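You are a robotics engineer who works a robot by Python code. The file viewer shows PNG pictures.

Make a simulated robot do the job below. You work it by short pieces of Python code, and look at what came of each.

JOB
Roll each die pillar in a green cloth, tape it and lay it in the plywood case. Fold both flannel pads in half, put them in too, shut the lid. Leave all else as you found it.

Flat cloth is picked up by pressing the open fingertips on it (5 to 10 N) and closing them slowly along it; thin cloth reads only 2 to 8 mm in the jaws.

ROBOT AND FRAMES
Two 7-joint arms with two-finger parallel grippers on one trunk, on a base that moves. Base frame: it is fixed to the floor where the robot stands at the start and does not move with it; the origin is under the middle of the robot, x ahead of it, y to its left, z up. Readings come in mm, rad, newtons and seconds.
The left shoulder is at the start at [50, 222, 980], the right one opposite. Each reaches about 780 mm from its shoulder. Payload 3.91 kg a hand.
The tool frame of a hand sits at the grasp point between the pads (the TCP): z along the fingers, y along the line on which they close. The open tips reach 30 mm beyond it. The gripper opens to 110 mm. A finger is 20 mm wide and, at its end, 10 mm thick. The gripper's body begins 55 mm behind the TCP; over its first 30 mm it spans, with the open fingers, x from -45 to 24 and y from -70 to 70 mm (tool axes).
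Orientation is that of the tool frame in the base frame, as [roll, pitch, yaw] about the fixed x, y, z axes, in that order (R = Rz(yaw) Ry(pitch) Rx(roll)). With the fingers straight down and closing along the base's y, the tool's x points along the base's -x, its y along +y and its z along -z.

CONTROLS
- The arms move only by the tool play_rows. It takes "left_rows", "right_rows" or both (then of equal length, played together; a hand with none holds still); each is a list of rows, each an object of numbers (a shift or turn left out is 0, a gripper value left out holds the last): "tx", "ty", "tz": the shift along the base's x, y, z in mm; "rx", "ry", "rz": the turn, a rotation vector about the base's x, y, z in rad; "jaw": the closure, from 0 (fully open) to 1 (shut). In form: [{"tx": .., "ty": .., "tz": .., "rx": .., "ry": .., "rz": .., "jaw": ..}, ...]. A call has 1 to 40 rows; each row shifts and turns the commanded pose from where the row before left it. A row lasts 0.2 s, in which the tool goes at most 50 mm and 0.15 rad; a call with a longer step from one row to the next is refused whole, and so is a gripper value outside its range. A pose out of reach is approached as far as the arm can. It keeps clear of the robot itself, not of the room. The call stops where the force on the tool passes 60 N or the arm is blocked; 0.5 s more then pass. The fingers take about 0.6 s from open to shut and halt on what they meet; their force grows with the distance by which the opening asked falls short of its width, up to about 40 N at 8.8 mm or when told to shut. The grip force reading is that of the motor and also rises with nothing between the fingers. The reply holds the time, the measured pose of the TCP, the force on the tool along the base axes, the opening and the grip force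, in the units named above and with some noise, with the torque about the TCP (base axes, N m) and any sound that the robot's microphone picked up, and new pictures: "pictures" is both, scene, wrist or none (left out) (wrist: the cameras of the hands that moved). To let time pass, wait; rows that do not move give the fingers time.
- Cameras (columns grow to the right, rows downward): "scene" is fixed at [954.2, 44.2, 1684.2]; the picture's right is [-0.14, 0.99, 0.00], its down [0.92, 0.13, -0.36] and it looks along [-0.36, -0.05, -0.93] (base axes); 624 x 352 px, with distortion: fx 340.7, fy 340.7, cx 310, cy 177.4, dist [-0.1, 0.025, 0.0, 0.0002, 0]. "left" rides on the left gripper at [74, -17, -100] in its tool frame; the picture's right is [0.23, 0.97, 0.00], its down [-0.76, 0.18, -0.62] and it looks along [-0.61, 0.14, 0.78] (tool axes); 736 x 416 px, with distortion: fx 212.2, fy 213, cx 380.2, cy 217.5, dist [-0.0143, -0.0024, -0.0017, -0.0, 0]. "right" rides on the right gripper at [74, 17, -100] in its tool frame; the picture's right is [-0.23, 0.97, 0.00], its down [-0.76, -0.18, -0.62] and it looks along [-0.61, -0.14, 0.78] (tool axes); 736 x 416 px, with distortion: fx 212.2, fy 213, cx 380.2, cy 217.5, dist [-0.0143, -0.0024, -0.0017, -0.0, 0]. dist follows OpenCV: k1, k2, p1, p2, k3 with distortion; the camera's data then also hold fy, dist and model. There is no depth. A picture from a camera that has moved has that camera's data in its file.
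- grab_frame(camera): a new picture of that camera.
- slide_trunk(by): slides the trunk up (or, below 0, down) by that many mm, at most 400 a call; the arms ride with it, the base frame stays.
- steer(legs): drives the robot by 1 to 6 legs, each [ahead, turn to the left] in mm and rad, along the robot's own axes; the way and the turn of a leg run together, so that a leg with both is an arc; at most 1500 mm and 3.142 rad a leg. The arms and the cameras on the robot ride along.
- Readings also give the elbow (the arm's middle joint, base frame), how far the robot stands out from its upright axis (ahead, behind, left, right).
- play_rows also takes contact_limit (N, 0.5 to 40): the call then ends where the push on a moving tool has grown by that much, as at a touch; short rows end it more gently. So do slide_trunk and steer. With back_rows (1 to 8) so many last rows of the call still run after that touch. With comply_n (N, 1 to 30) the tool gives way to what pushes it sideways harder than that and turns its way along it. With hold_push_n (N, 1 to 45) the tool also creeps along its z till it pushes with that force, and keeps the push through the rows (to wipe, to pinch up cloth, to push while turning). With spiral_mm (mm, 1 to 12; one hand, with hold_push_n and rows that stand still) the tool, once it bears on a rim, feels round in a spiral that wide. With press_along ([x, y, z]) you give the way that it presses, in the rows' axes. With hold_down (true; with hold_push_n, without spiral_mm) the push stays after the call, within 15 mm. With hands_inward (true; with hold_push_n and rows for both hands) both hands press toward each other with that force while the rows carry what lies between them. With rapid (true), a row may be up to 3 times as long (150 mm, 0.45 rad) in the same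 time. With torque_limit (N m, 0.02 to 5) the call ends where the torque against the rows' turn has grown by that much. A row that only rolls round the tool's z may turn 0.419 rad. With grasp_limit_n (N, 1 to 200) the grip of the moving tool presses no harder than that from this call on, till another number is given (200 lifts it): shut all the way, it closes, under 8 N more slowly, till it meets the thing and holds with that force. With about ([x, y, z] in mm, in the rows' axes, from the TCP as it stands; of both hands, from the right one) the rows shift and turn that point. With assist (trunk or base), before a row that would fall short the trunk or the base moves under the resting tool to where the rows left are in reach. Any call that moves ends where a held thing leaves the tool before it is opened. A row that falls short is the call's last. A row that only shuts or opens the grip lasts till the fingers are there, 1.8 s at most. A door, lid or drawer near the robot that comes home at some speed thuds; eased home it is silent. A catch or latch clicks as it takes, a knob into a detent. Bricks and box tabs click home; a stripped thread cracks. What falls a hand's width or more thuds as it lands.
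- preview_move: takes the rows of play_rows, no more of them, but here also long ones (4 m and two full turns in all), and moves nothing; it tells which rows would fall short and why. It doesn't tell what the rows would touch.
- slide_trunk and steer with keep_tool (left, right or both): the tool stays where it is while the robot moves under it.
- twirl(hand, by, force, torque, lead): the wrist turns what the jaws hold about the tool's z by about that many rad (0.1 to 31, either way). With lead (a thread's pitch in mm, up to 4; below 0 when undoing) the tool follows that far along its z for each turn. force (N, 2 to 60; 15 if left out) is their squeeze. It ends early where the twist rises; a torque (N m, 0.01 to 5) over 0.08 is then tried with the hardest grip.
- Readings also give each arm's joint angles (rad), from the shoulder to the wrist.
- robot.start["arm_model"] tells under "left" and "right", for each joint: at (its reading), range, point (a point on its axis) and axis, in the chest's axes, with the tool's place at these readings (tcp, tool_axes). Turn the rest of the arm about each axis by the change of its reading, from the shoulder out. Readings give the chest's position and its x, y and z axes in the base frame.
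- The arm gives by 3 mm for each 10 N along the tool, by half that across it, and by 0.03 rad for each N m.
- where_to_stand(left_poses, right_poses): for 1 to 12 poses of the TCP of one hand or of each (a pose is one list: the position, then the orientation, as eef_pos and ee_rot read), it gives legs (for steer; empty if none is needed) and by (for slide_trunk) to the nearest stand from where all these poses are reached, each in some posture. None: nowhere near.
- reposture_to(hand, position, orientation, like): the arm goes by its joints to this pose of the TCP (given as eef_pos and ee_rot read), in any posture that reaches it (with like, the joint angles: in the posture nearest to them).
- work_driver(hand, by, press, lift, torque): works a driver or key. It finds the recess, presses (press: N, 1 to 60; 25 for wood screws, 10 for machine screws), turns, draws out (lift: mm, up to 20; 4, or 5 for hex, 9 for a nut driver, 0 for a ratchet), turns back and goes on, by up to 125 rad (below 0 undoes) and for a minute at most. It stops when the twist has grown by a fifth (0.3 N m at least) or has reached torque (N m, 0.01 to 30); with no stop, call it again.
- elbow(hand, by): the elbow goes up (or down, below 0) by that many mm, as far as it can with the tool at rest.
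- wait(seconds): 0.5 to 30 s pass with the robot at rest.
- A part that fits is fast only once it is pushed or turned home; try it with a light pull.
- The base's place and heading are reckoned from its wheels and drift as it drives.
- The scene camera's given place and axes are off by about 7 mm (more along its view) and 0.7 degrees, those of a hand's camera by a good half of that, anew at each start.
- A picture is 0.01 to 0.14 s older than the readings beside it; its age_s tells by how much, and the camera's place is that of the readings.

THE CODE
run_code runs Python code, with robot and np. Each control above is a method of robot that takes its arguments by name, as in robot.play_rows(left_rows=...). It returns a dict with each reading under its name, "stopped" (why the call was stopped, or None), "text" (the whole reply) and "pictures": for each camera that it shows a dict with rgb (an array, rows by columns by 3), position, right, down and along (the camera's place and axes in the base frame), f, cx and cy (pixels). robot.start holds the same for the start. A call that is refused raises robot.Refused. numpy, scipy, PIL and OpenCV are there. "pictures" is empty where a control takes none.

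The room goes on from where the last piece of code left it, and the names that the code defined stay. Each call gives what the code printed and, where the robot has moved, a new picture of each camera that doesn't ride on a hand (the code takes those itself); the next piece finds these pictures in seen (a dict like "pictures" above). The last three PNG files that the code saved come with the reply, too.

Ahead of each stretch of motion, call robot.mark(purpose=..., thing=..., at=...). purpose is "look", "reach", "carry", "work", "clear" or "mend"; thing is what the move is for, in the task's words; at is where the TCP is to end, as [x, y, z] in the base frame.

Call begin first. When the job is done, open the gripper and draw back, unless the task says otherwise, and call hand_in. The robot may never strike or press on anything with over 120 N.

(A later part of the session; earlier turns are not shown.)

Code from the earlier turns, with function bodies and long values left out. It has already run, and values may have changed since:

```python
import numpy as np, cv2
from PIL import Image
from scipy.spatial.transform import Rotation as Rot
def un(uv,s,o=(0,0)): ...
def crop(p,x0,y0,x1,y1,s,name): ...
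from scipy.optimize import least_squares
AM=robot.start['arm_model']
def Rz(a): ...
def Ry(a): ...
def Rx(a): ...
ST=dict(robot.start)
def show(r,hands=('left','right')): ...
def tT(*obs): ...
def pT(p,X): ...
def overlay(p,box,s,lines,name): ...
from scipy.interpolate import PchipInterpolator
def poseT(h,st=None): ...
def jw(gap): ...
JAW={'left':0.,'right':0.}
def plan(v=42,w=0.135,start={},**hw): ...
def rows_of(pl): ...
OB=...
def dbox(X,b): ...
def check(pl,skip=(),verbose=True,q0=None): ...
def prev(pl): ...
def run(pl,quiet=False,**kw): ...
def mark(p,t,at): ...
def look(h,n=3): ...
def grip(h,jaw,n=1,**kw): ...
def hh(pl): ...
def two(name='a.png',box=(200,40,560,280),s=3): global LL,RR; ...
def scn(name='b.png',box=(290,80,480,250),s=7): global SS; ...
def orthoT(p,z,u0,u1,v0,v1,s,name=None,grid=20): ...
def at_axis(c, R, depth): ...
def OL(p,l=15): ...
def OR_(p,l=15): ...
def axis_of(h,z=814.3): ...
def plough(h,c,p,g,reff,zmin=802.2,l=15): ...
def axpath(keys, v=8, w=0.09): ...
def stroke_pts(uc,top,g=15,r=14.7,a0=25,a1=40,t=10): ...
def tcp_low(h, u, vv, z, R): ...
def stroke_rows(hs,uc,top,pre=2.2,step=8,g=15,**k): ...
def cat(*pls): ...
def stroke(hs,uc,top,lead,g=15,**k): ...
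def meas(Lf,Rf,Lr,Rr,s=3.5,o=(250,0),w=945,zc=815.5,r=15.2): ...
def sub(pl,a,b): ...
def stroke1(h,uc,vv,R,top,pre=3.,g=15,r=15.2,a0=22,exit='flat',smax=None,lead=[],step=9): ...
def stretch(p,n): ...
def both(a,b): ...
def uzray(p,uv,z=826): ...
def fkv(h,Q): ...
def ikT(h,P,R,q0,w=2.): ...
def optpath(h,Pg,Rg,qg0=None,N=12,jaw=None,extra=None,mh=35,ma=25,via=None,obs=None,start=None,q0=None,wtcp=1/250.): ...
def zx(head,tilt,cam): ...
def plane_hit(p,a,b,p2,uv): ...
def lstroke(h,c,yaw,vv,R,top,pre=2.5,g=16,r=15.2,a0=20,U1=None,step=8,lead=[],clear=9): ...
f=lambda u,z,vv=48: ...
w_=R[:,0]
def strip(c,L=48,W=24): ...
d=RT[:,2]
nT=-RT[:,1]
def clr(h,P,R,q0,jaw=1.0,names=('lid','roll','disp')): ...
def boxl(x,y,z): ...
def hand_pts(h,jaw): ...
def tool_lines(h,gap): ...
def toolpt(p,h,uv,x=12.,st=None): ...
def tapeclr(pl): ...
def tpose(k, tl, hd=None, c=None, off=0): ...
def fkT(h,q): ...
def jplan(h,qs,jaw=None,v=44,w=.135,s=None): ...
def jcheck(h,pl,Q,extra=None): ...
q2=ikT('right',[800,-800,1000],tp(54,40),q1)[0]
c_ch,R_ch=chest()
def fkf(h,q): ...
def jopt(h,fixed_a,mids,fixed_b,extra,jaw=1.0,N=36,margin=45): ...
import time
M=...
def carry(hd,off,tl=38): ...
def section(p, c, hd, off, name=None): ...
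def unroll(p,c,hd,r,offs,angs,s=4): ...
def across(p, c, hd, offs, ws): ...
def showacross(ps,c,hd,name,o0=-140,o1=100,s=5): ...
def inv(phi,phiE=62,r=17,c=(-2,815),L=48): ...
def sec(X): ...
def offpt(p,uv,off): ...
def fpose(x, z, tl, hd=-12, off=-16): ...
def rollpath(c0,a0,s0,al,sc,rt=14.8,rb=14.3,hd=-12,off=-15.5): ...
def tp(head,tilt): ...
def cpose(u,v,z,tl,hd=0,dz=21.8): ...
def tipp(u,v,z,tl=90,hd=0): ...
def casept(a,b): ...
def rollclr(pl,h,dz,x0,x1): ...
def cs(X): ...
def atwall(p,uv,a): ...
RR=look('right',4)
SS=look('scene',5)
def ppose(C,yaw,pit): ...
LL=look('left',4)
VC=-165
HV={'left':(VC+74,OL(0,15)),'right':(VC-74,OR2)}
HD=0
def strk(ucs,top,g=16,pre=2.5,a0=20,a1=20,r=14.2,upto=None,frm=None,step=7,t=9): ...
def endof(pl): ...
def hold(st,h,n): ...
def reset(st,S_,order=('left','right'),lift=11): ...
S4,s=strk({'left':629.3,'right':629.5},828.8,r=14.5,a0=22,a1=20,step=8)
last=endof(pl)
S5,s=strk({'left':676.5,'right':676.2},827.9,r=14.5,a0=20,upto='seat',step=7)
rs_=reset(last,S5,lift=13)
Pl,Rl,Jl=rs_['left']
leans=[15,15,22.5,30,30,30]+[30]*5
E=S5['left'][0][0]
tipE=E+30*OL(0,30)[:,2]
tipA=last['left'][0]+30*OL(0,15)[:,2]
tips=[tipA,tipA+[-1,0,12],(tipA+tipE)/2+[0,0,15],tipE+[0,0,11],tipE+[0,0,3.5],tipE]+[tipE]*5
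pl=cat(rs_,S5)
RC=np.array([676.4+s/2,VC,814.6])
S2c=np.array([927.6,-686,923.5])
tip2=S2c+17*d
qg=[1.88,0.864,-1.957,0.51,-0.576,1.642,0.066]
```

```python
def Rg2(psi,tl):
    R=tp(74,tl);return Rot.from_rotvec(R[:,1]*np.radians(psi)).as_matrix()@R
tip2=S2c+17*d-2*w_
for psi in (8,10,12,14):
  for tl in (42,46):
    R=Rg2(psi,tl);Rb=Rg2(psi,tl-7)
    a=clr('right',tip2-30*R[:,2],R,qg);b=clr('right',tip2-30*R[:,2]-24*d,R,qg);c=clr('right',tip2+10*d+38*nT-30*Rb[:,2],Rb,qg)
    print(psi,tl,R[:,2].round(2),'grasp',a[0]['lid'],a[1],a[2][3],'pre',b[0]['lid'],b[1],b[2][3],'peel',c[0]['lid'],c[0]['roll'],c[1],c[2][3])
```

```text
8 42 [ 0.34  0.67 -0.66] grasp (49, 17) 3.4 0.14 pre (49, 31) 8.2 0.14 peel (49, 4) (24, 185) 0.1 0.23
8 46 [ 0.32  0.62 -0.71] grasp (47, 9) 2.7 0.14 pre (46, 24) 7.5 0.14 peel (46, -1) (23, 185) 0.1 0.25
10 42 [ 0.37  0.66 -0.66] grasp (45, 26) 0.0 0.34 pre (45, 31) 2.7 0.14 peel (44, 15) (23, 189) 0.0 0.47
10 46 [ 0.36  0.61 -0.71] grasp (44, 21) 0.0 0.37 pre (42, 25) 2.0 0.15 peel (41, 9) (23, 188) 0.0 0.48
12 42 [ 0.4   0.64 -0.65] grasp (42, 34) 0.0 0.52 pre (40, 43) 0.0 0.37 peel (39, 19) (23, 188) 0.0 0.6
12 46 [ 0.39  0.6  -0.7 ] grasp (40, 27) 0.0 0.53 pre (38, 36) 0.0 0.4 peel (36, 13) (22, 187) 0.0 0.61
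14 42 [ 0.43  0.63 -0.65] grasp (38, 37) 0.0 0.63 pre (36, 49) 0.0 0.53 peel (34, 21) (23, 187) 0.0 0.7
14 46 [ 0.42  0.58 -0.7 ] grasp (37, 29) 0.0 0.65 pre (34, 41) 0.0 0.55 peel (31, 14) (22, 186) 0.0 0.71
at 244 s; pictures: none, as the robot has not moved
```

```python
RG=Rg2(12,44);G2=tip2-30*RG[:,2];PG2=G2-23*d
P,R=poseT('right');qn=np.array(ST['right_joint angles'])
qa=ikT('right',P+[-1,0,16],R,qn)[0];qb=ikT('right',P+[-22,8,55],Rx(8)@tp(2,80),qa)[0]
qe=ikT('right',PG2,RG,qg)[0];qd=ikT('right',[872,-770,975],tp(52,42),qe)[0];qc_=ikT('right',[790,-810,1000],tp(48,40),q2)[0]
M2=jopt('right',[qn,qa,qb],[[2.1,.5,-1.8,2.1,1.1,-1.1,.2],M[1],M[0]],[qc_,qd,qe],None,jaw=jw(24))
print(M2.round(2))
pl,Q=jplan('right',[qn,qa,qb,*M2,qc_,qd,qe],jaw=jw(24));jcheck('right',pl,Q);hh(pl)
pl['right'][2][:4]=JAW['right']
for i in range(0,len(Q),2): print(i,pl['right'][0][i].round(0),pl['right'][1][i][:,2].round(2),Q[i].round(2))
check(pl);prev(pl)
```

```text
[[ 2.11  0.58 -1.77  2.15  1.29 -0.91  0.05]
 [ 2.19  1.15 -2.02  2.36  0.4  -0.19  0.27]
 [ 2.08  1.82 -1.66  1.76 -0.62  1.13  0.84]]
31 {('lid', 'hand'): (25, 0), ('lid', 'arm'): (18, 0), ('back', 'hand'): (24, 0), ('wl', 'hand'): (23, 0), ('table', 'hand'): (24, 0)}
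hand-hand [ 99.  95.  77.  74.  81.  90. 102. 104. 104. 112. 126. 144. 160. 175. 196. 232. 275. 316. 357. 398. 439. 479. 517. 553. 587. 621. 650. 649. 631. 607. 583.
 571.]
0 [ 698. -247.  856.] [-0.    0.26 -0.97] [ 1.69  0.36 -1.53  1.67  1.73 -1.38 -0.14]
2 [ 683. -242.  901.] [ 0.11  0.17 -0.98] [ 1.83  0.29 -1.52  1.7   1.72 -1.49 -0.04]
4 [ 679. -242.  929.] [ 0.33  0.19 -0.92] [ 1.97  0.31 -1.57  1.85  1.61 -1.42  0.02]
6 [ 686. -246.  939.] [ 0.45  0.37 -0.81] [ 2.06  0.44 -1.67  2.02  1.46 -1.16  0.03]
8 [ 692. -257.  953.] [ 0.5   0.56 -0.65] [ 2.11  0.6  -1.78  2.16  1.27 -0.88  0.05]
10 [ 706. -285.  973.] [ 0.55  0.7  -0.45] [ 2.16  0.8  -1.9   2.26  0.97 -0.62  0.11]
12 [ 703. -322.  996.] [ 0.53  0.81 -0.23] [ 2.18  1.02 -2.    2.34  0.61 -0.37  0.21]
14 [ 688. -356. 1030.] [ 0.43  0.9  -0.03] [ 2.19  1.23 -2.01  2.35  0.28 -0.06  0.32]
16 [ 685. -430. 1065.] [0.35 0.93 0.07] [ 2.15  1.48 -1.9   2.24 -0.05  0.34  0.52]
18 [ 693. -514. 1064.] [0.39 0.92 0.  ] [ 2.12  1.66 -1.78  2.1  -0.29  0.66  0.68]
20 [ 699. -597. 1046.] [ 0.48  0.87 -0.13] [ 2.09  1.77 -1.7   1.94 -0.47  0.91  0.79]
22 [ 704. -677. 1017.] [ 0.55  0.79 -0.28] [ 2.08  1.82 -1.66  1.76 -0.62  1.13  0.84]
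24 [ 733. -751.  989.] [ 0.53  0.7  -0.47] [ 2.15  1.69 -1.73  1.43 -0.78  1.37  0.74]
26 [ 790. -810. 1000.] [ 0.51  0.57 -0.64] [ 2.25  1.37 -1.89  0.93 -0.88  1.53  0.51]
28 [ 861. -780.  980.] [ 0.47  0.58 -0.66] [ 2.05  1.06 -1.98  0.56 -0.65  1.52  0.34]
30 [ 906. -722.  955.] [ 0.41  0.61 -0.68] [ 1.9   0.87 -1.95  0.41 -0.57  1.51  0.1 ]
right rows 31 ikerr 19.8 q [-1.1   2.17  1.01  0.74  2.59 -1.3  -2.95] elbow [ 542. -740. 1054.] {('lid', 'hand'): (25, 0), ('lid', 'arm'): (19, 0), ('front', 'arm'): (41, 18), ('back', 'hand'): (24, 0), ('wl', 'hand'): (23, 0), ('wr', 'arm'): (42, 18), ('table', 'hand'): (24, 0), ('table', 'arm'): (44, 20)}
right hand would fall short: row 30, 31 (row 30: joint 1, 7 at its end (1 is at the shoulder); short by 18.0 mm and 0.07 rad; another posture of the arm reaches the last pose; with assist the robot looks for a place from which the rows are in reach)
at 244 s; pictures: scene
```

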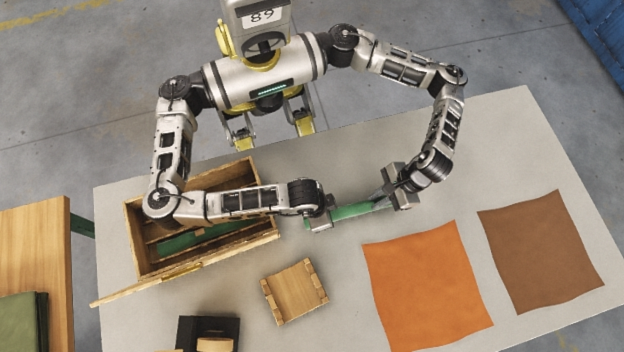

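```python
def jac(h,q):
    P,R,_=fkf(h,q);J=np.zeros((6,7))
    for i in range(7):
        dq=np.array(q,float);dq[i]+=1e-4;P2,R2,_=fkf(h,dq);J[:3,i]=(P2-P)/1e-4;J[3:,i]=200*cv2.Rodrigues(R2@R.T)[0].ravel()/1e-4
    return J
def integ(h,qs,N=120,g6=1.0):
    qs=np.array(qs,float);s=np.r_[0,np.cumsum(np.linalg.norm(np.diff(qs,axis=0),axis=1))];Qp=PchipInterpolator(s,qs)(np.linspace(0,s[-1],N));q=Qp[0].copy();out=[q.copy()]
    for k in range(1,N):
        dq=Qp[k]-Qp[k-1];nv=np.linalg.svd(jac(h,q))[2][-1];q=q+dq-nv*(nv@dq);out.append(q.copy())
    return np.array(out)
def jopt2(h,fixed_a,mids,endPR,extra,jaw,N=40,margin=40,nfev=14):
    hp=hand_pts(h,jaw)[::2];hp=hp if extra is None else np.vstack([hp,extra])
    o='left' if h=='right' else 'right';Po,Ro,po=fkf(o,np.array(ST[o+'_joint angles']))
    other=np.vstack([np.linspace(po[1],po[3],6),np.linspace(po[3],po[5],6),np.linspace(po[5],Po-60*Ro[:,2],4)])
    body=np.array([c_ch+R_ch@[30,y,z] for y,z in ((-120,0),(0,0),(120,0),(0,150),(0,280))]);rg=np.array(AM[h]['range'])
    def path(x):
        qs=np.array(list(fixed_a)+list(x.reshape(-1,7)));s=np.r_[0,np.cumsum(np.linalg.norm(np.diff(qs,axis=0),axis=1))]
        return PchipInterpolator(s,qs)(np.linspace(s[len(fixed_a)-1],s[-1],N))
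    def res(x):
        out=[];Pp=None
        for q in path(x):
            P,R,pts=fkf(h,q);X=hp@R.T+P;arm=np.linspace(pts[3],pts[5],6)
            for n in ('lid','front','back','wl','wr'): out.append(max(0,margin-dbox(X,OB[n]).min()))
            out.append(max(0,margin+52-dbox(arm,OB['lid']).min()));out.append(max(0,965-pts[3][2]))
            A=np.vstack([arm,X[::6]])
            out.append(max(0,175-np.linalg.norm(A[:,None]-body[None],axis=2).min()));out.append(max(0,125-np.linalg.norm(A[:,None]-other[None],axis=2).min()))
            if Pp is not None:
                ax_=axesf(h,(q+qp)/2);nv=np.linalg.svd(ax_)[2][-1]
                out+=list(.25*(P-Pp))+list(40*cv2.Rodrigues(R@Rp.T)[0].ravel())+list(15*(q-qp))+list(900*nv*(nv@(q-qp)))
            Pp,Rp,qp=P,R,q
        out+=list(2*(P-endPR[0]))+list(300*cv2.Rodrigues(R@endPR[1].T)[0].ravel())
        return np.array(out)
    lo=np.tile(rg[:,0]+.12,len(mids));hi=np.tile(rg[:,1]-.12,len(mids))
    s=least_squares(res,np.clip(np.ravel(mids),lo+.01,hi-.01),bounds=(lo,hi),max_nfev=nfev,diff_step=1e-3);return s.x.reshape(-1,7)
def axesf(h,q):
    m=AM[h];R=np.eye(3);t=np.zeros(3);A=[];Pj=[]
    for i in range(7):
        p=np.array(m['point'][i]);a=np.array(m['axis'][i]);a=a/np.linalg.norm(a);A.append(R@a);Pj.append(R@p+t)
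        Ri=cv2.Rodrigues(a*(q[i]-m['at'][i]))[0];t=R@(p-Ri@p)+t;R=R@Ri
    tcp=R@np.array(m['tcp'])+t;A=np.array(A);return np.vstack([np.cross(A,tcp-np.array(Pj)).T,200*A.T])
t0=time.time()
M3=jopt2('right',[qn,qa,qb],[*M2,ikT('right',[733,-770,995],tp(50,34),qc_)[0],qc_],fkf('right',qc_)[:2],None,jw(24));print(time.time()-t0,M3.round(2))
qd=ikT('right',[872,-770,975],tp(52,42),M3[-1])[0];qe=ikT('right',PG2,RG,qd)[0]
pl,Q=jplan('right',[qn,qa,qb,*M3,qd,qe],jaw=jw(24));jcheck('right',pl,Q);hh(pl)
pl['right'][2][:4]=JAW['right']
for i in range(0,len(Q),2): print(i,pl['right'][0][i].round(0),pl['right'][1][i][:,2].round(2),Q[i].round(2),fkf('right',Q[i])[2][3].round(0))
check(pl);prev(pl)
```

```text
6.280095338821411 [[ 2.04  0.43 -1.7   2.    0.71 -1.23  0.16]
 [ 1.92  1.19 -1.58  2.34  0.08 -0.36  0.18]
 [ 1.88  1.73 -1.6   1.76  0.06  1.18  0.17]
 [ 1.9   1.59 -1.42  1.34 -0.69  1.44  0.51]
 [ 1.92  1.38 -1.45  0.94 -1.01  1.58  0.54]]
36 {('lid', 'hand'): (21, 14), ('lid', 'arm'): (18, 0), ('back', 'hand'): (24, 0), ('wl', 'hand'): (23, 0), ('table', 'hand'): (24, 0)}
hand-hand [ 99.  95.  77.  73.  76.  79.  82.  84.  88.  93.  99. 106. 116. 131. 152. 179. 211. 236. 268. 306. 345. 384. 424. 465. 492. 508. 524. 542. 564. 592. 621.
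 648. 648. 631. 606. 582. 571.]
0 [ 698. -247.  856.] [-0.    0.26 -0.97] [ 1.69  0.36 -1.53  1.67  1.73 -1.38 -0.14] [ 640. -578. 1015.]
2 [ 682. -242.  902.] [ 0.11  0.17 -0.98] [ 1.83  0.29 -1.52  1.7   1.73 -1.49 -0.05] [ 635. -560. 1055.]
4 [ 694. -242.  926.] [ 0.36  0.14 -0.92] [ 1.93  0.28 -1.55  1.79  1.56 -1.49  0.06] [ 626. -557. 1083.]
6 [ 728. -246.  947.] [ 0.59  0.16 -0.79] [ 1.98  0.31 -1.61  1.85  1.32 -1.44  0.1 ] [ 621. -566. 1095.]
8 [ 758. -248.  975.] [ 0.76  0.22 -0.61] [ 2.01  0.35 -1.65  1.91  1.07 -1.37  0.13] [ 616. -577. 1101.]
10 [ 775. -247. 1009.] [ 0.87  0.3  -0.4 ] [ 2.03  0.4  -1.69  1.97  0.82 -1.28  0.15] [ 611. -593. 1104.]
12 [ 771. -248. 1044.] [ 0.87  0.46 -0.19] [ 2.03  0.51 -1.69  2.06  0.58 -1.14  0.16] [ 604. -623. 1098.]
14 [ 757. -279. 1082.] [0.8  0.6  0.01] [ 1.99  0.72 -1.65  2.18  0.34 -0.92  0.17] [ 584. -681. 1075.]
16 [ 726. -338. 1109.] [0.66 0.72 0.19] [ 1.93  1.05 -1.59  2.31  0.13 -0.57  0.18] [ 531. -754. 1038.]
18 [ 703. -410. 1101.] [0.46 0.87 0.19] [ 1.9   1.39 -1.58  2.27  0.07  0.06  0.18] [ 451. -805. 1003.]
20 [ 695. -495. 1093.] [0.32 0.93 0.17] [ 1.89  1.59 -1.59  2.08  0.07  0.6   0.18] [ 397. -820.  984.]
22 [ 680. -579. 1083.] [0.24 0.96 0.16] [ 1.88  1.71 -1.6   1.88  0.07  1.01  0.17] [ 364. -823.  973.]
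24 [ 683. -649. 1072.] [0.25 0.97 0.04] [ 1.88  1.72 -1.56  1.64 -0.07  1.28  0.24] [ 361. -823.  973.]
26 [ 706. -682. 1057.] [ 0.36  0.91 -0.19] [ 1.89  1.67 -1.48  1.51 -0.37  1.36  0.39] [ 374. -823.  979.]
28 [ 735. -727. 1040.] [ 0.47  0.79 -0.39] [ 1.9   1.6  -1.42  1.37 -0.65  1.43  0.5 ] [ 392. -821.  986.]
30 [ 764. -785. 1009.] [ 0.51  0.64 -0.57] [ 1.91  1.5  -1.43  1.14 -0.9   1.53  0.53] [ 421. -814.  996.]
32 [ 829. -803.  995.] [ 0.51  0.57 -0.64] [ 1.89  1.22 -1.46  0.72 -1.    1.58  0.49] [ 493. -783. 1020.]
34 [ 888. -750.  966.] [ 0.43  0.6  -0.68] [ 1.8   0.96 -1.46  0.46 -0.99  1.58  0.29] [ 555. -736. 1025.]
36 [ 913. -708.  949.] [ 0.39  0.62 -0.68] [ 1.75  0.85 -1.44  0.39 -0.97  1.56  0.1 ] [ 579. -710. 1020.]
right rows 36 ikerr 0.0 q [ 1.76  0.85 -1.47  0.39 -0.95  1.56  0.1 ] elbow [ 579. -710. 1022.] {('lid', 'hand'): (21, 14), ('lid', 'arm'): (19, 0), ('back', 'hand'): (24, 0), ('wl', 'hand'): (23, 0), ('table', 'hand'): (24, 0)}
every row is in reach
at 244 s; pictures: scene
```

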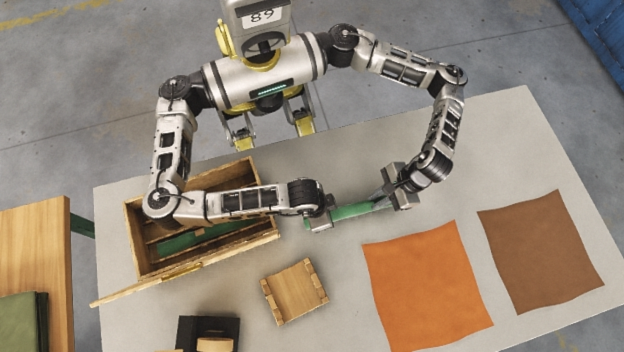

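```python
M3=jopt2('right',[qn,qa,qb],list(M3),fkf('right',qc_)[:2],None,jw(24),margin=62,nfev=12)
qd=ikT('right',[872,-770,975],tp(52,42),M3[-1])[0];qe=ikT('right',PG2,RG,qd)[0]
pl,Q=jplan('right',[qn,qa,qb,*M3,qd,qe],jaw=jw(24));pl['right'][2][:4]=JAW['right']
P_,R_,J_=pl['right']
print([round(dbox(hand_pts('right',J_[i])@R_[i].T+P_[i],OB['lid']).min()) for i in range(len(P_))]);hh(pl)
qq=check(pl);txt=robot.preview_move(**rows_of(pl))['text'];print(txt,Q[-1].round(2))
```

```text
[25, 31, 62, 83, 87, 86, 84, 83, 83, 84, 84, 83, 78, 70, 64, 60, 58, 59, 55, 51, 50, 52, 57, 62, 72, 64, 53, 46, 49, 53, 65, 72, 59, 44, 40, 39]
hand-hand [ 99.  95.  77.  74.  80.  88.  96. 106. 110. 111. 112. 117. 130. 150. 172. 197. 223. 252. 280. 313. 349. 386. 424. 462. 502. 538. 570. 597. 618. 635. 649.
 646. 631. 605. 582. 571.]
right rows 35 ikerr 0.0 q [ 1.74  0.85 -1.38  0.39 -1.02  1.57  0.11] elbow [ 580. -709. 1020.] {('lid', 'hand'): (25, 0), ('lid', 'arm'): (19, 0), ('back', 'hand'): (24, 0), ('wl', 'hand'): (23, 0), ('table', 'hand'): (24, 0)}
every row is in reach [ 1.73  0.84 -1.36  0.39 -1.04  1.57  0.11]
at 244 s; pictures: scene
```

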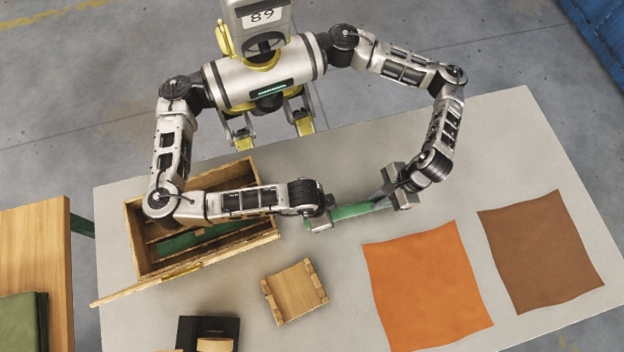

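```python
mark('reach','second tape strip',G2)
Qout=Q.copy()
r=run(pl);show(r,['left'])
RR=look('right',4);SS=look('scene',5)
overlay(RR,(280,90,460,250),7,[strip(S2c)],'a.png')
crop(SS,60,180,480,352,4,'b.png')
```

```text
stopped: None t 251.6
right T [ 913.4 -707.6  946.5] z [ 0.39  0.62 -0.68] y [-0.19 -0.67 -0.72] F [0.6 2.3 0.1] gap 22.0 gf 0.0 q [1.658, 0.827, -1.068, 0.391, -1.278, 1.613, 0.126] el [ 584. -707. 1010.]
  err [ 0.7 -0.  -2.1] 0.12
stopped: None t 251.6
left T [698.9 -96.  855.4] z [-0.   -0.51 -0.86] y [-1.  0.  0.] F [-1.6  0.7  4.5] gap 16.1 gf 2.0 q [1.422, 0.904, -1.248, 1.716, -1.222, 1.45, -0.878] el [467. 160. 959.]
at 252 s; pictures: scene, a.png, b.png
```

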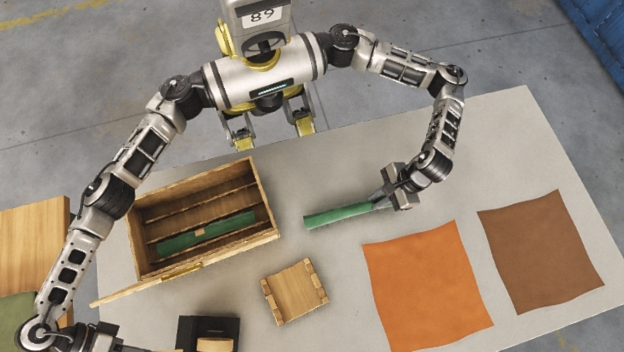

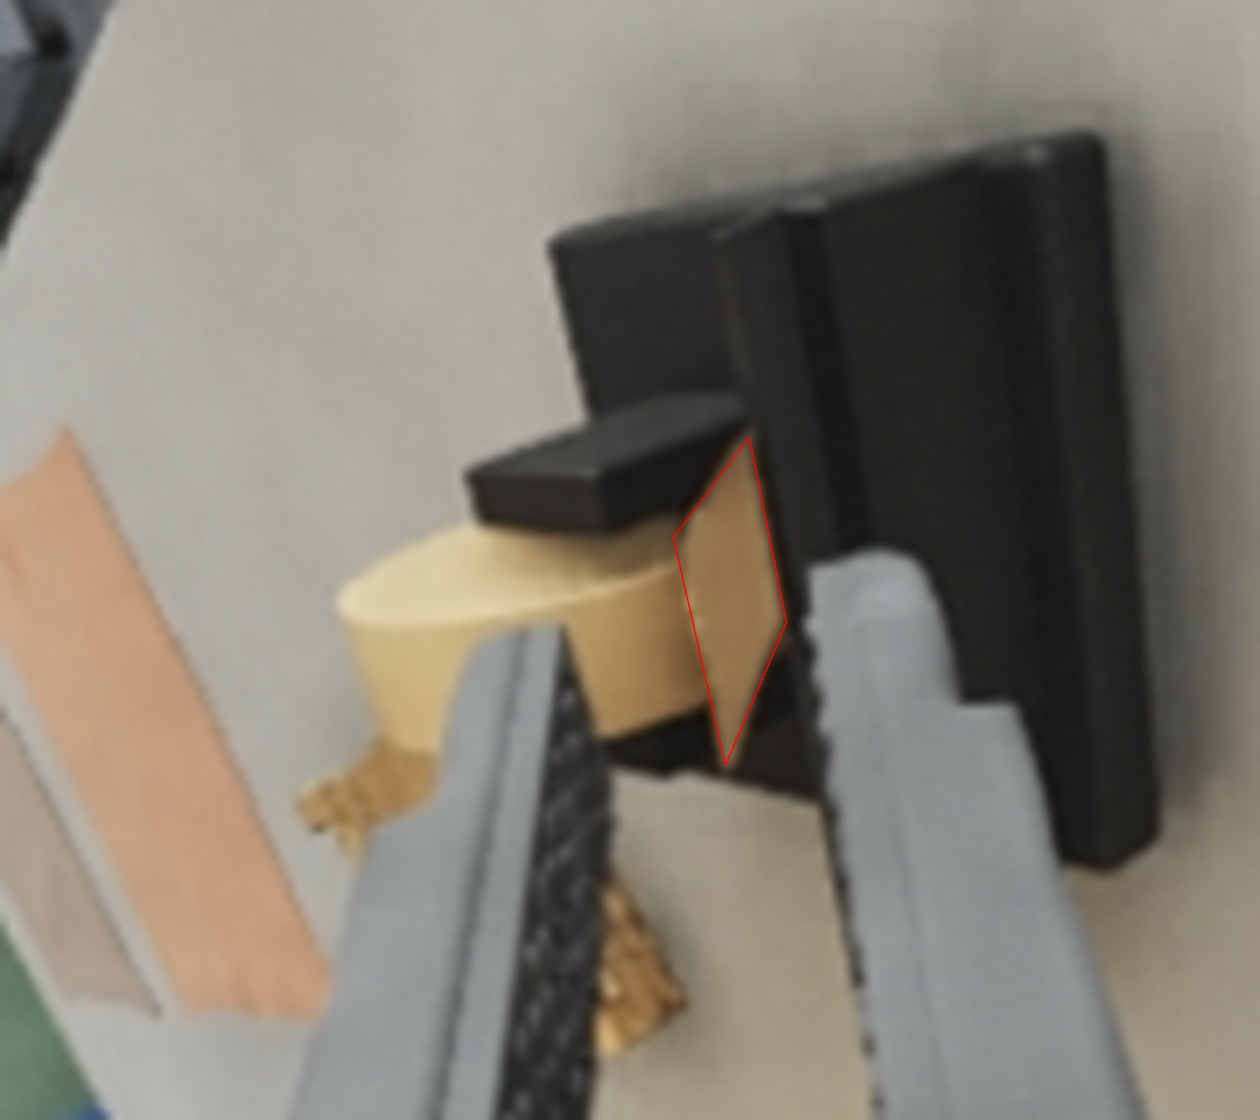

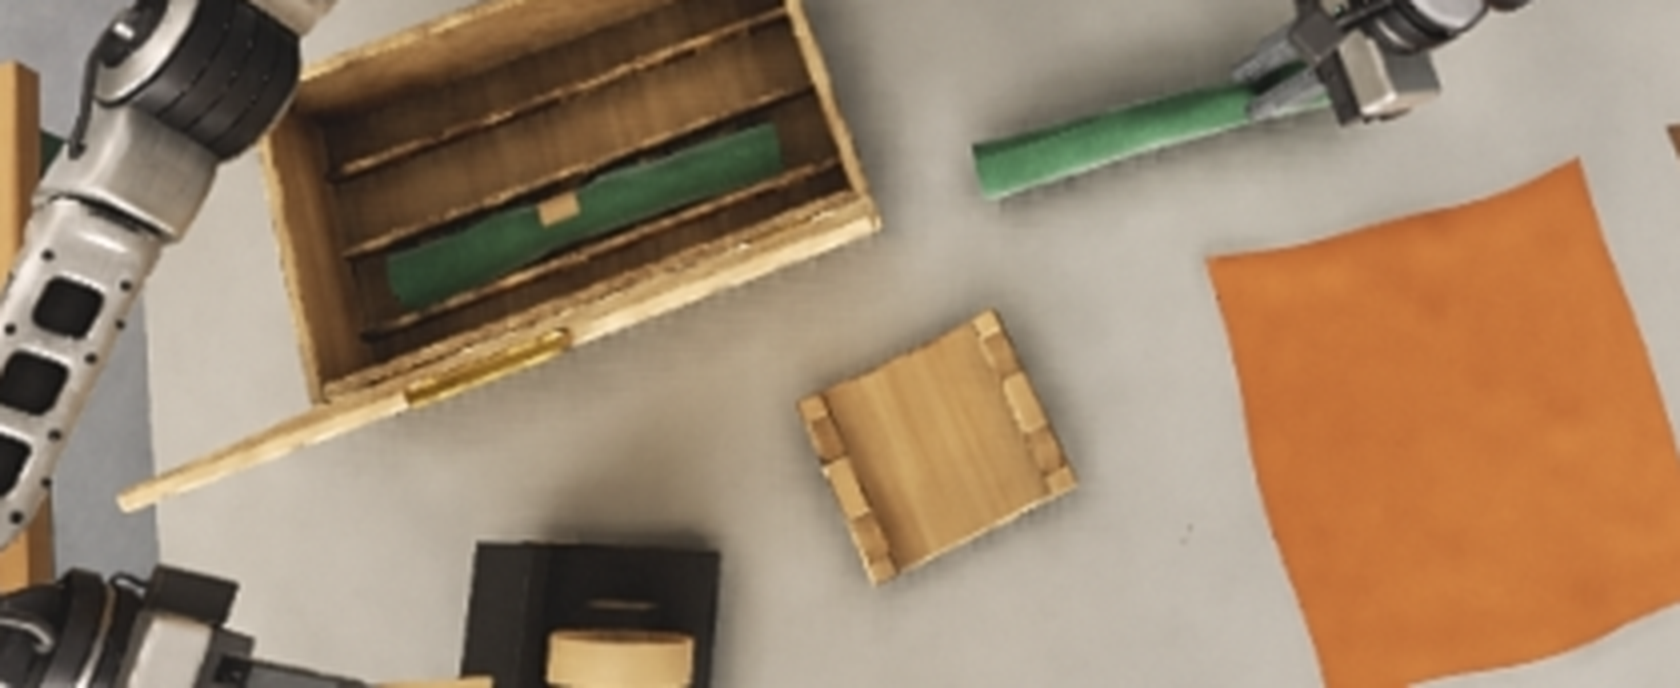

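```python
pl=plan(v=12,right=[(G2+[0,0,-.3],RG,jw(14))]);r=run(pl,quiet=True)
r=grip('right',1.0,1)
RR=look('right');im0=RR['rgb'][70:250,280:460]
def pk(a,b,tl): R=Rg2(12,tl);return tip2+a*d+b*nT-30*R[:,2],R
pl=plan(v=14,right=[pk(6,19,42),pk(9,36,39),pk(-12,48,37)])
q=check(pl)
mark('work','second tape strip',pl['right'][0][-1])
r=run(pl,contact_limit=14)
RR=look('right',4);Image.fromarray(np.hstack([im0,RR['rgb'][70:250,280:460]])).resize((1800,900),Image.LANCZOS).save('a.png')
```

```text
stopped: None t 253.3
right T [ 916.7 -693.9  931.2] z [ 0.39  0.62 -0.68] y [-0.19 -0.67 -0.72] F [1.4 2.1 1.3] gap 1.4 gf 39.9 q [1.583, 0.867, -1.054, 0.525, -1.25, 1.552, 0.18] el [ 579. -715.  994.]
right rows 6 ikerr 0.0 q [ 1.61  0.84 -1.01  0.54 -1.19  1.54  0.26] elbow [ 582. -710. 1000.] {('lid', 'hand'): (34, 6), ('lid', 'arm'): (13, 4), ('front', 'arm'): (40, 3), ('wr', 'arm'): (41, 3), ('roll', 'hand'): (26, 3)}
stopped: None t 256.2
right T [ 924.1 -667.1  966.5] z [ 0.42  0.69 -0.59] y [-0.17 -0.58 -0.8 ] F [0.2 1.7 0.7] gap 1.4 gf 40.2 q [1.602, 0.843, -1.004, 0.539, -1.189, 1.538, 0.257] el [ 582. -710.  999.]
  err [-0.4 -0.2 -0.3] 0.19
at 256 s; pictures: scene, a.png
```

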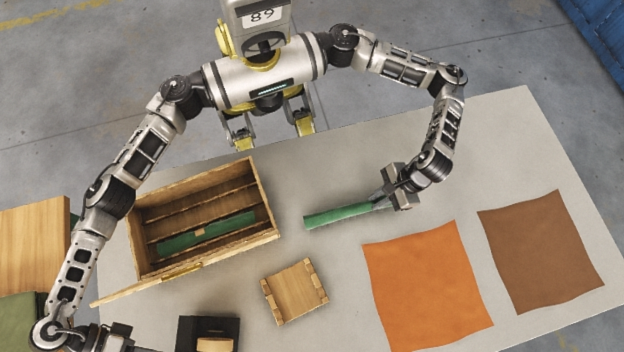

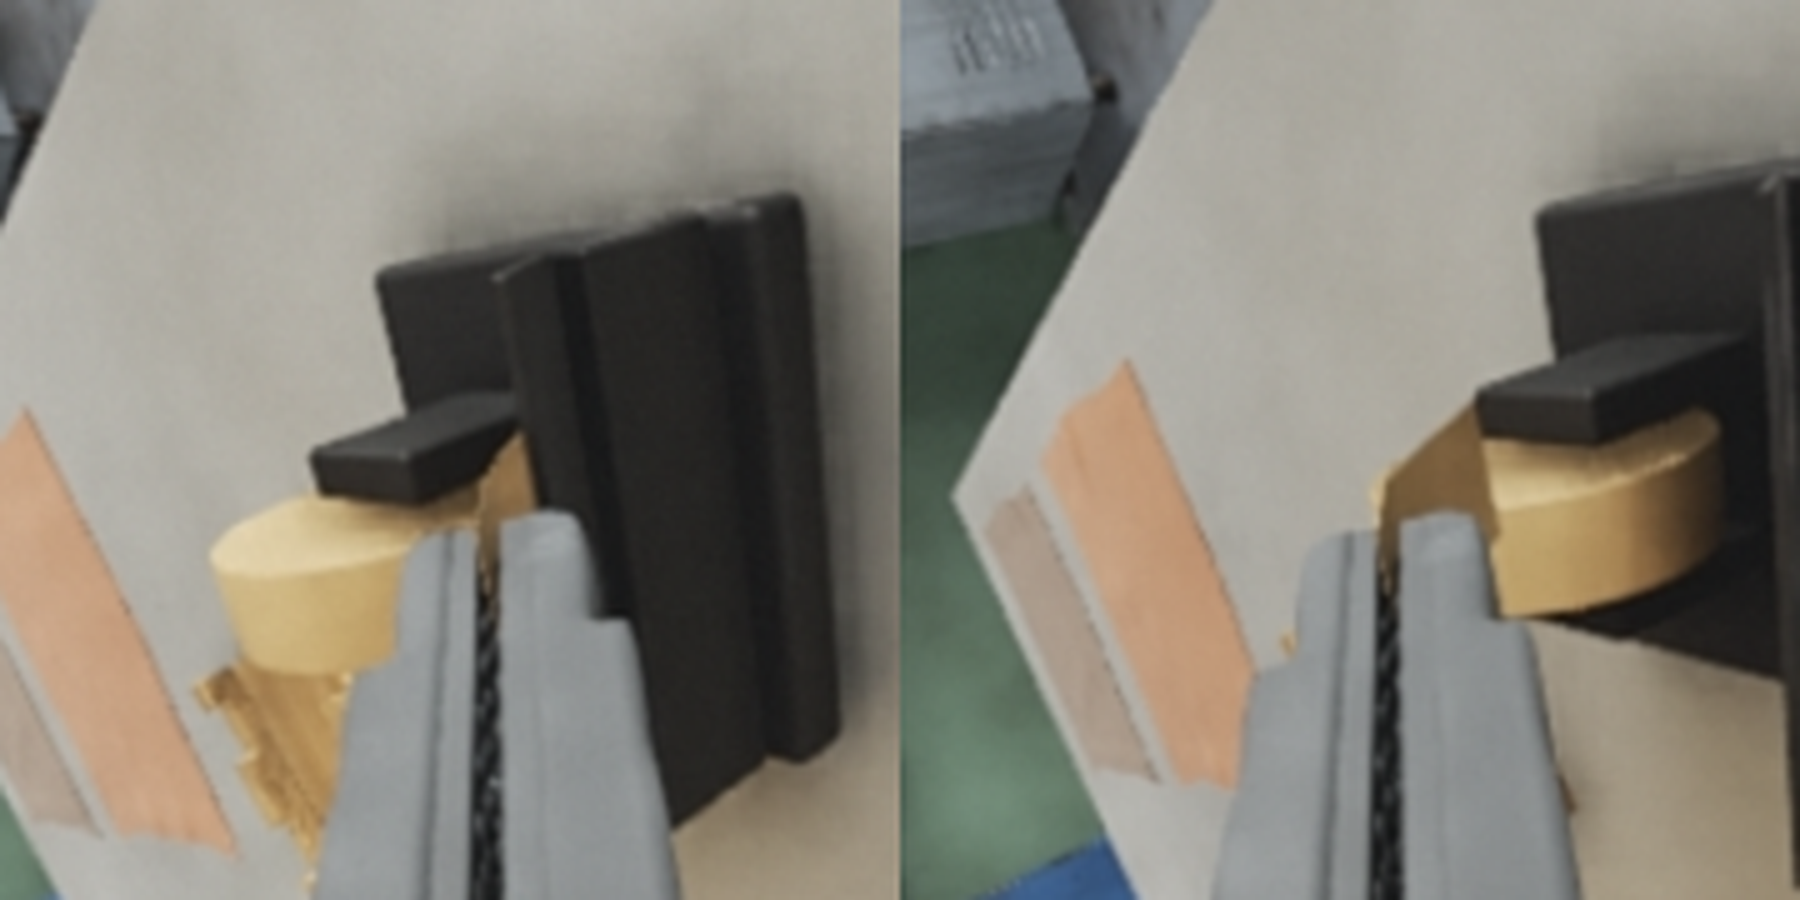

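```python
print(toolpt(RR,'right',un((485,478),5,(280,70)),13.4),toolpt(RR,'right',un((578,400),5,(280,70)),3.6),toolpt(RR,'right',un((600,530),5,(280,70)),-20))
TAPE=np.array([[x+dx,y,z] for x in (-12,12) for dx,y,z in ((1.4,.4,33),(-3.3,8,55),(-8,16,78))])
RC=np.array([699.5,VC,814.8]);HD=0
qn=np.array(ST['right_joint angles']);P,R=poseT('right')
qa=ikT('right',[895,-735,992],tp(56,40),qn)[0];qb=ikT('right',[812,-800,1005],tp(50,40),qa)[0]
PP,RP=tpose((-20,896),40,-4,off=-24)
t0=time.time()
qend=ikT('right',PP,RP,[1.96,-.2,-1.72,1.6,1.15,-1.65,.47])[0]
M4=jopt2('right',[qn,qa,qb],[M3[3],M3[2],M3[1],[2.1,.35,-1.8,2.05,.9,-1.2,.35],qend],(PP,RP),TAPE,1.0,margin=55,nfev=20);print(time.time()-t0,M4.round(2))
qend=ikT('right',PP,RP,M4[-1])[0]
pl,Q=jplan('right',[qn,qa,qb,*M4[:-1],qend]);jcheck('right',pl,Q,TAPE);hh(pl);check(pl);prev(pl)
for i in range(0,len(Q),3): print(i,pl['right'][0][i].round(0),pl['right'][1][i][:,2].round(2),Q[i].round(2))
```

```text
[13.4  0.4 36. ] [ 3.6 13.8 81.8] [-20.   13.6  79. ]
5.599725723266602 [[ 1.74  1.7  -1.    1.42 -1.05  1.49  0.9 ]
 [ 1.83  1.83 -1.38  1.98 -0.2   0.79  0.68]
 [ 1.85  1.29 -1.46  2.39 -0.09 -0.34  0.69]
 [ 2.02  0.32 -1.74  2.11  0.73 -1.29  0.52]
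 [ 2.04 -0.11 -1.7   1.84  1.23 -1.73  0.52]]
32 {('lid', 'hand'): (32, 1), ('lid', 'arm'): (18, 0), ('front', 'arm'): (49, 0), ('disp', 'hand'): (45, 0), ('roll', 'hand'): (3, 0)}
hand-hand [541. 559. 589. 613. 634. 647. 658. 666. 657. 621. 584. 552. 526. 503. 483. 462. 426. 389. 352. 317. 281. 239. 200. 163. 128.  97.  75.  65.  62.  59.  54.
  58.  57.]
right rows 32 ikerr 0.0 q [ 2.03 -0.12 -1.69  1.83  1.22 -1.74  0.52] elbow [ 605. -440. 1109.] {('lid', 'hand'): (32, 1), ('lid', 'arm'): (19, 0), ('roll', 'hand'): (40, 0)}
every row is in reach
0 [ 924. -667.  966.] [ 0.42  0.7  -0.59] [ 1.6   0.84 -1.    0.54 -1.19  1.54  0.26]
3 [ 880. -755.  991.] [ 0.44  0.63 -0.64] [ 1.76  0.93 -1.08  0.4  -1.26  1.69  0.37]
6 [ 775. -813. 1026.] [ 0.55  0.55 -0.63] [ 1.7   1.4  -1.04  1.   -1.14  1.65  0.65]
9 [ 695. -771. 1087.] [ 0.7   0.54 -0.48] [ 1.75  1.73 -1.02  1.52 -0.97  1.43  0.88]
12 [ 679. -674. 1098.] [ 0.57  0.79 -0.22] [ 1.8   1.8  -1.2   1.75 -0.56  1.16  0.77]
15 [ 681. -607. 1112.] [0.52 0.85 0.1 ] [ 1.83  1.83 -1.38  1.99 -0.19  0.77  0.68]
18 [ 693. -480. 1131.] [0.54 0.8  0.25] [ 1.84  1.6  -1.43  2.27 -0.14  0.16  0.69]
21 [ 705. -355. 1128.] [0.62 0.73 0.29] [ 1.86  1.14 -1.5   2.37 -0.02 -0.53  0.68]
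24 [ 733. -266. 1054.] [ 0.76  0.64 -0.04] [ 1.96  0.71 -1.66  2.26  0.34 -0.94  0.58]
27 [ 724. -218.  979.] [ 0.82  0.45 -0.36] [ 2.02  0.37 -1.74  2.13  0.69 -1.25  0.52]
30 [ 686. -195.  931.] [ 0.81  0.12 -0.57] [ 2.04  0.03 -1.73  1.94  1.04 -1.57  0.52]
at 256 s; pictures: scene
```

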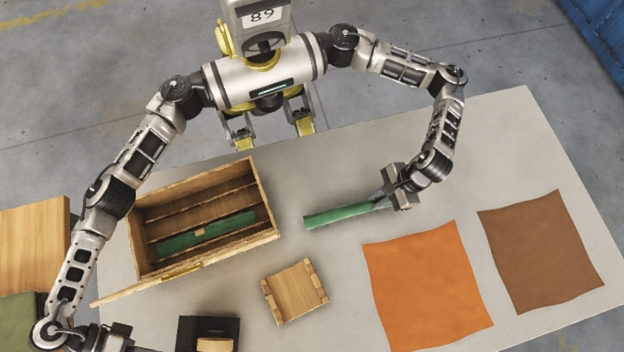

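```python
def tpose(k,tl,hd=None,c=None,off=0):
    R=tp(hd,tl);K=RC+Rz(HD)@[k[0],off,0];K[2]=k[1];return K-R@[1.2,0,34.5],R
for hd,off in ((-8,-20),(-12,-20),(-14,-16),(-12,-14)):
    PP,RP=tpose((-22,892),39,hd,off=off);qend=ikT('right',PP,RP,M4[-1])[0]
    pl,Q=jplan('right',[qn,qa,qb,*M4[:-1],qend])
    P,R,J=pl['right'];ex=[tpose(k,39,hd,off=off) for k in ((-20,868),(-34,845),(-34,825),(-27,813))]
    pl2={'right':(np.vstack([P,[e[0] for e in ex]]),np.concatenate([R,[e[1] for e in ex]]),np.r_[J,[1]*4])}
    print(hd,off,len(P)-1,Q[-1].round(2));prev(pl2)
```

```text
-8 -20 32 [ 2.04 -0.18 -1.71  1.77  1.25 -1.77  0.58]
every row is in reach
-12 -20 33 [ 2.03 -0.22 -1.72  1.72  1.27 -1.81  0.61]
every row is in reach
-14 -16 33 [ 2.03 -0.25 -1.72  1.67  1.29 -1.83  0.62]
every row is in reach
-12 -14 32 [ 2.03 -0.24 -1.71  1.69  1.27 -1.81  0.6 ]
every row is in reach
at 256 s; pictures: scene
```

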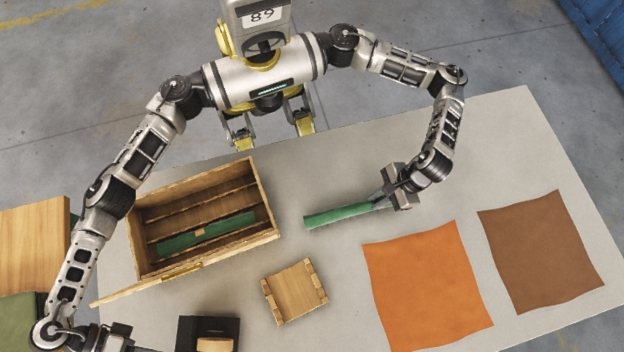

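```python
def tpose(k,tl,off=-14,psi=11):
    R=tp(0,tl)@Ry(psi);K=RC+[k[0],off,0];K[2]=k[1];return K-R@[1.2,0,34.5],R
PP,RP=tpose((-24,888),38);qend=ikT('right',PP,RP,M4[-1])[0]
pl,Q=jplan('right',[qn,qa,qb,*M4[:-1],qend]);hh(pl);check(pl)
P,R,J=pl['right'];ex=[tpose(k,38) for k in ((-20,868),(-34,845),(-34,825),(-27,814))]
pl2={'right':(np.vstack([P,[e[0] for e in ex]]),np.concatenate([R,[e[1] for e in ex]]),np.r_[J,[1]*4])}
print([round((hand_pts('right',1)@e[1].T+e[0])[:,2].min()) for e in ex])
txt=robot.preview_move(**rows_of(pl2))['text'];print(txt)
if 'every row' in txt:
    mark('carry','second tape strip',PP)
    r=run(pl);show(r,['left'])
    RR=look('right',6);LL=look('left',6);SS=look('scene',5)
    two('a.png',(250,20,520,260),3);showacross([RR,LL,SS],RC,HD,'b.png',-140,100,5)
```

```text
hand-hand [541. 559. 589. 613. 634. 647. 658. 666. 658. 621. 584. 553. 526. 503. 483. 462. 426. 389. 353. 317. 282. 240. 201. 165. 131. 100.  78.  66.  60.  55.  47.
  47.  40.  38.]
right rows 33 ikerr 0.0 q [ 2.02 -0.27 -1.73  1.67  1.26 -1.85  0.49] elbow [ 591. -399. 1101.] {('lid', 'hand'): (32, 1), ('lid', 'arm'): (19, 0), ('roll', 'hand'): (40, 0)}
[862, 839, 819, 808]
every row is in reach
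stopped: None t 263.2
right T [ 649.3 -171.4  909.1] z [ 0.77 -0.19 -0.61] y [-0.62 -0.   -0.79] F [0.1 0.1 3.9] gap 1.4 gf 39.5 q [2.178, -0.298, -1.827, 1.672, 1.408, -1.689, 0.527] el [ 567. -393. 1136.]
  err [ 0.3 -0.2  0.4] 0.17
stopped: None t 263.2
left T [698.9 -96.  855.4] z [-0.   -0.51 -0.86] y [-1.  0.  0.] F [-1.6  1.   4.9] gap 16.1 gf 2.1 q [1.415, 0.902, -1.239, 1.716, -1.225, 1.456, -0.876] el [467. 160. 957.]
view angle -44.3 dist 208
view angle 5.9 dist 160
view angle 13.3 dist 908
at 263 s; pictures: scene, a.png, b.png
```

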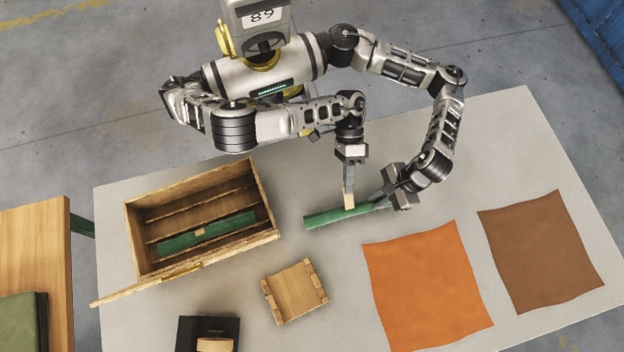

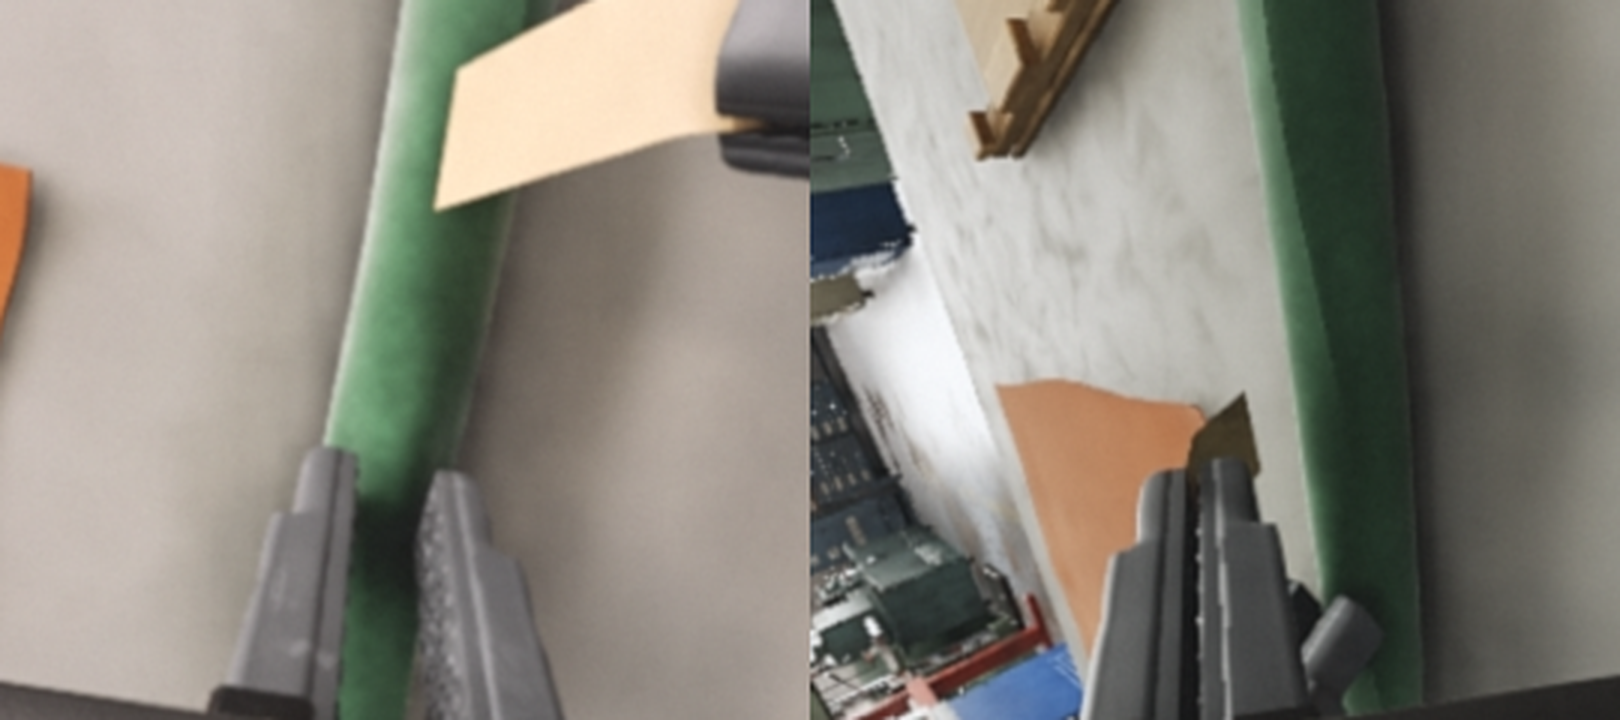

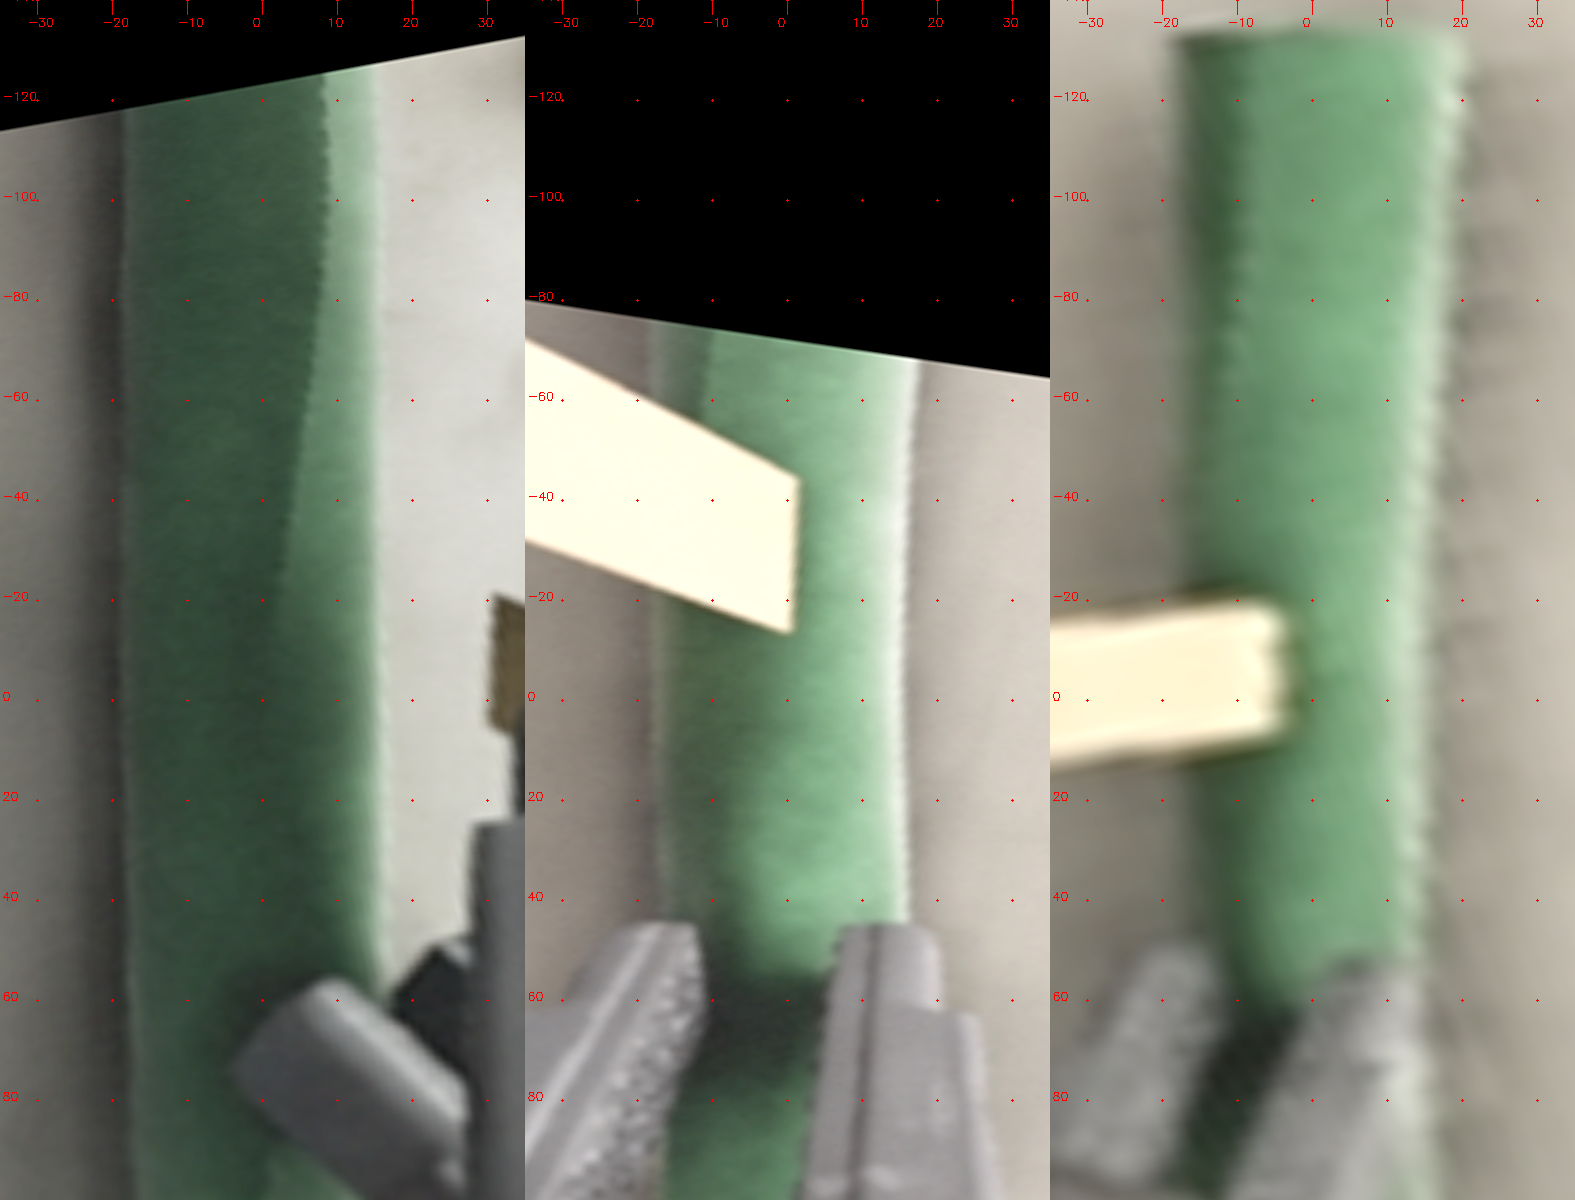

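```python
o=(250,20)
for a,b in (((457,70),(434,393)),((435,210),(450,470))):
    X,res=tT((LL,un(a,3,o)),(RR,un(b,3,o)));print(sec(X),res)
P,R=poseT('right');print('K',sec(P+R@[1.2,0,34.5]))
```

```text
[  4.8 -23.9 848.6] [1. 1.]
[  4.1  -0.3 848.2] [1.4 1.4]
K [-23.7 -14.2 888.3]
at 263 s; pictures: none, as the robot has not moved
```

```python
def inv(phi,phiE=40,r=17,c=(-0.8,814.3),L=49.5):
    f=L-r*np.radians(phiE-phi);a=np.radians(phi)
    return (c[0]+r*np.sin(a)-f*np.cos(a),c[1]+r*np.cos(a)+f*np.sin(a))
ks=[(-17,872),(-19.5,865.5),inv(40),inv(25),inv(10),inv(-6)]
print(np.round(ks,1))
pl=plan(v=8,right=[(*tpose(k,38),None,v_) for k,v_ in zip(ks,(12,4,6,7,7,6))])
check(pl);hh(pl)
mark('work','tape',pl['right'][0][-1])
r=run(pl)
two('a.png',(300,0,500,220),4)
```

```text
[[-17.  872. ]
 [-19.5 865.5]
 [-27.8 859.1]
 [-34.4 848.7]
 [-37.8 838.1]
 [-38.2 827.5]]
right rows 12 ikerr 0.0 q [ 1.99 -0.35 -1.88  1.71  1.27 -1.75  0.65] elbow [ 584. -377. 1088.] {('table', 'hand'): (20, 12)}
hand-hand [38. 33. 29. 29. 29. 30. 29. 29. 30. 33. 35. 38. 39.]
stopped: None t 266.0
right T [ 635.5 -171.6  848.5] z [ 0.77 -0.19 -0.6 ] y [-0.62 -0.   -0.79] F [1.  0.2 3.8] gap 1.4 gf 40.6 q [2.073, -0.374, -1.918, 1.707, 1.346, -1.669, 0.672] el [ 572. -371. 1106.]
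  err [ 0.7 -0.3  0.3] 0.07
at 266 s; pictures: scene, a.png
```

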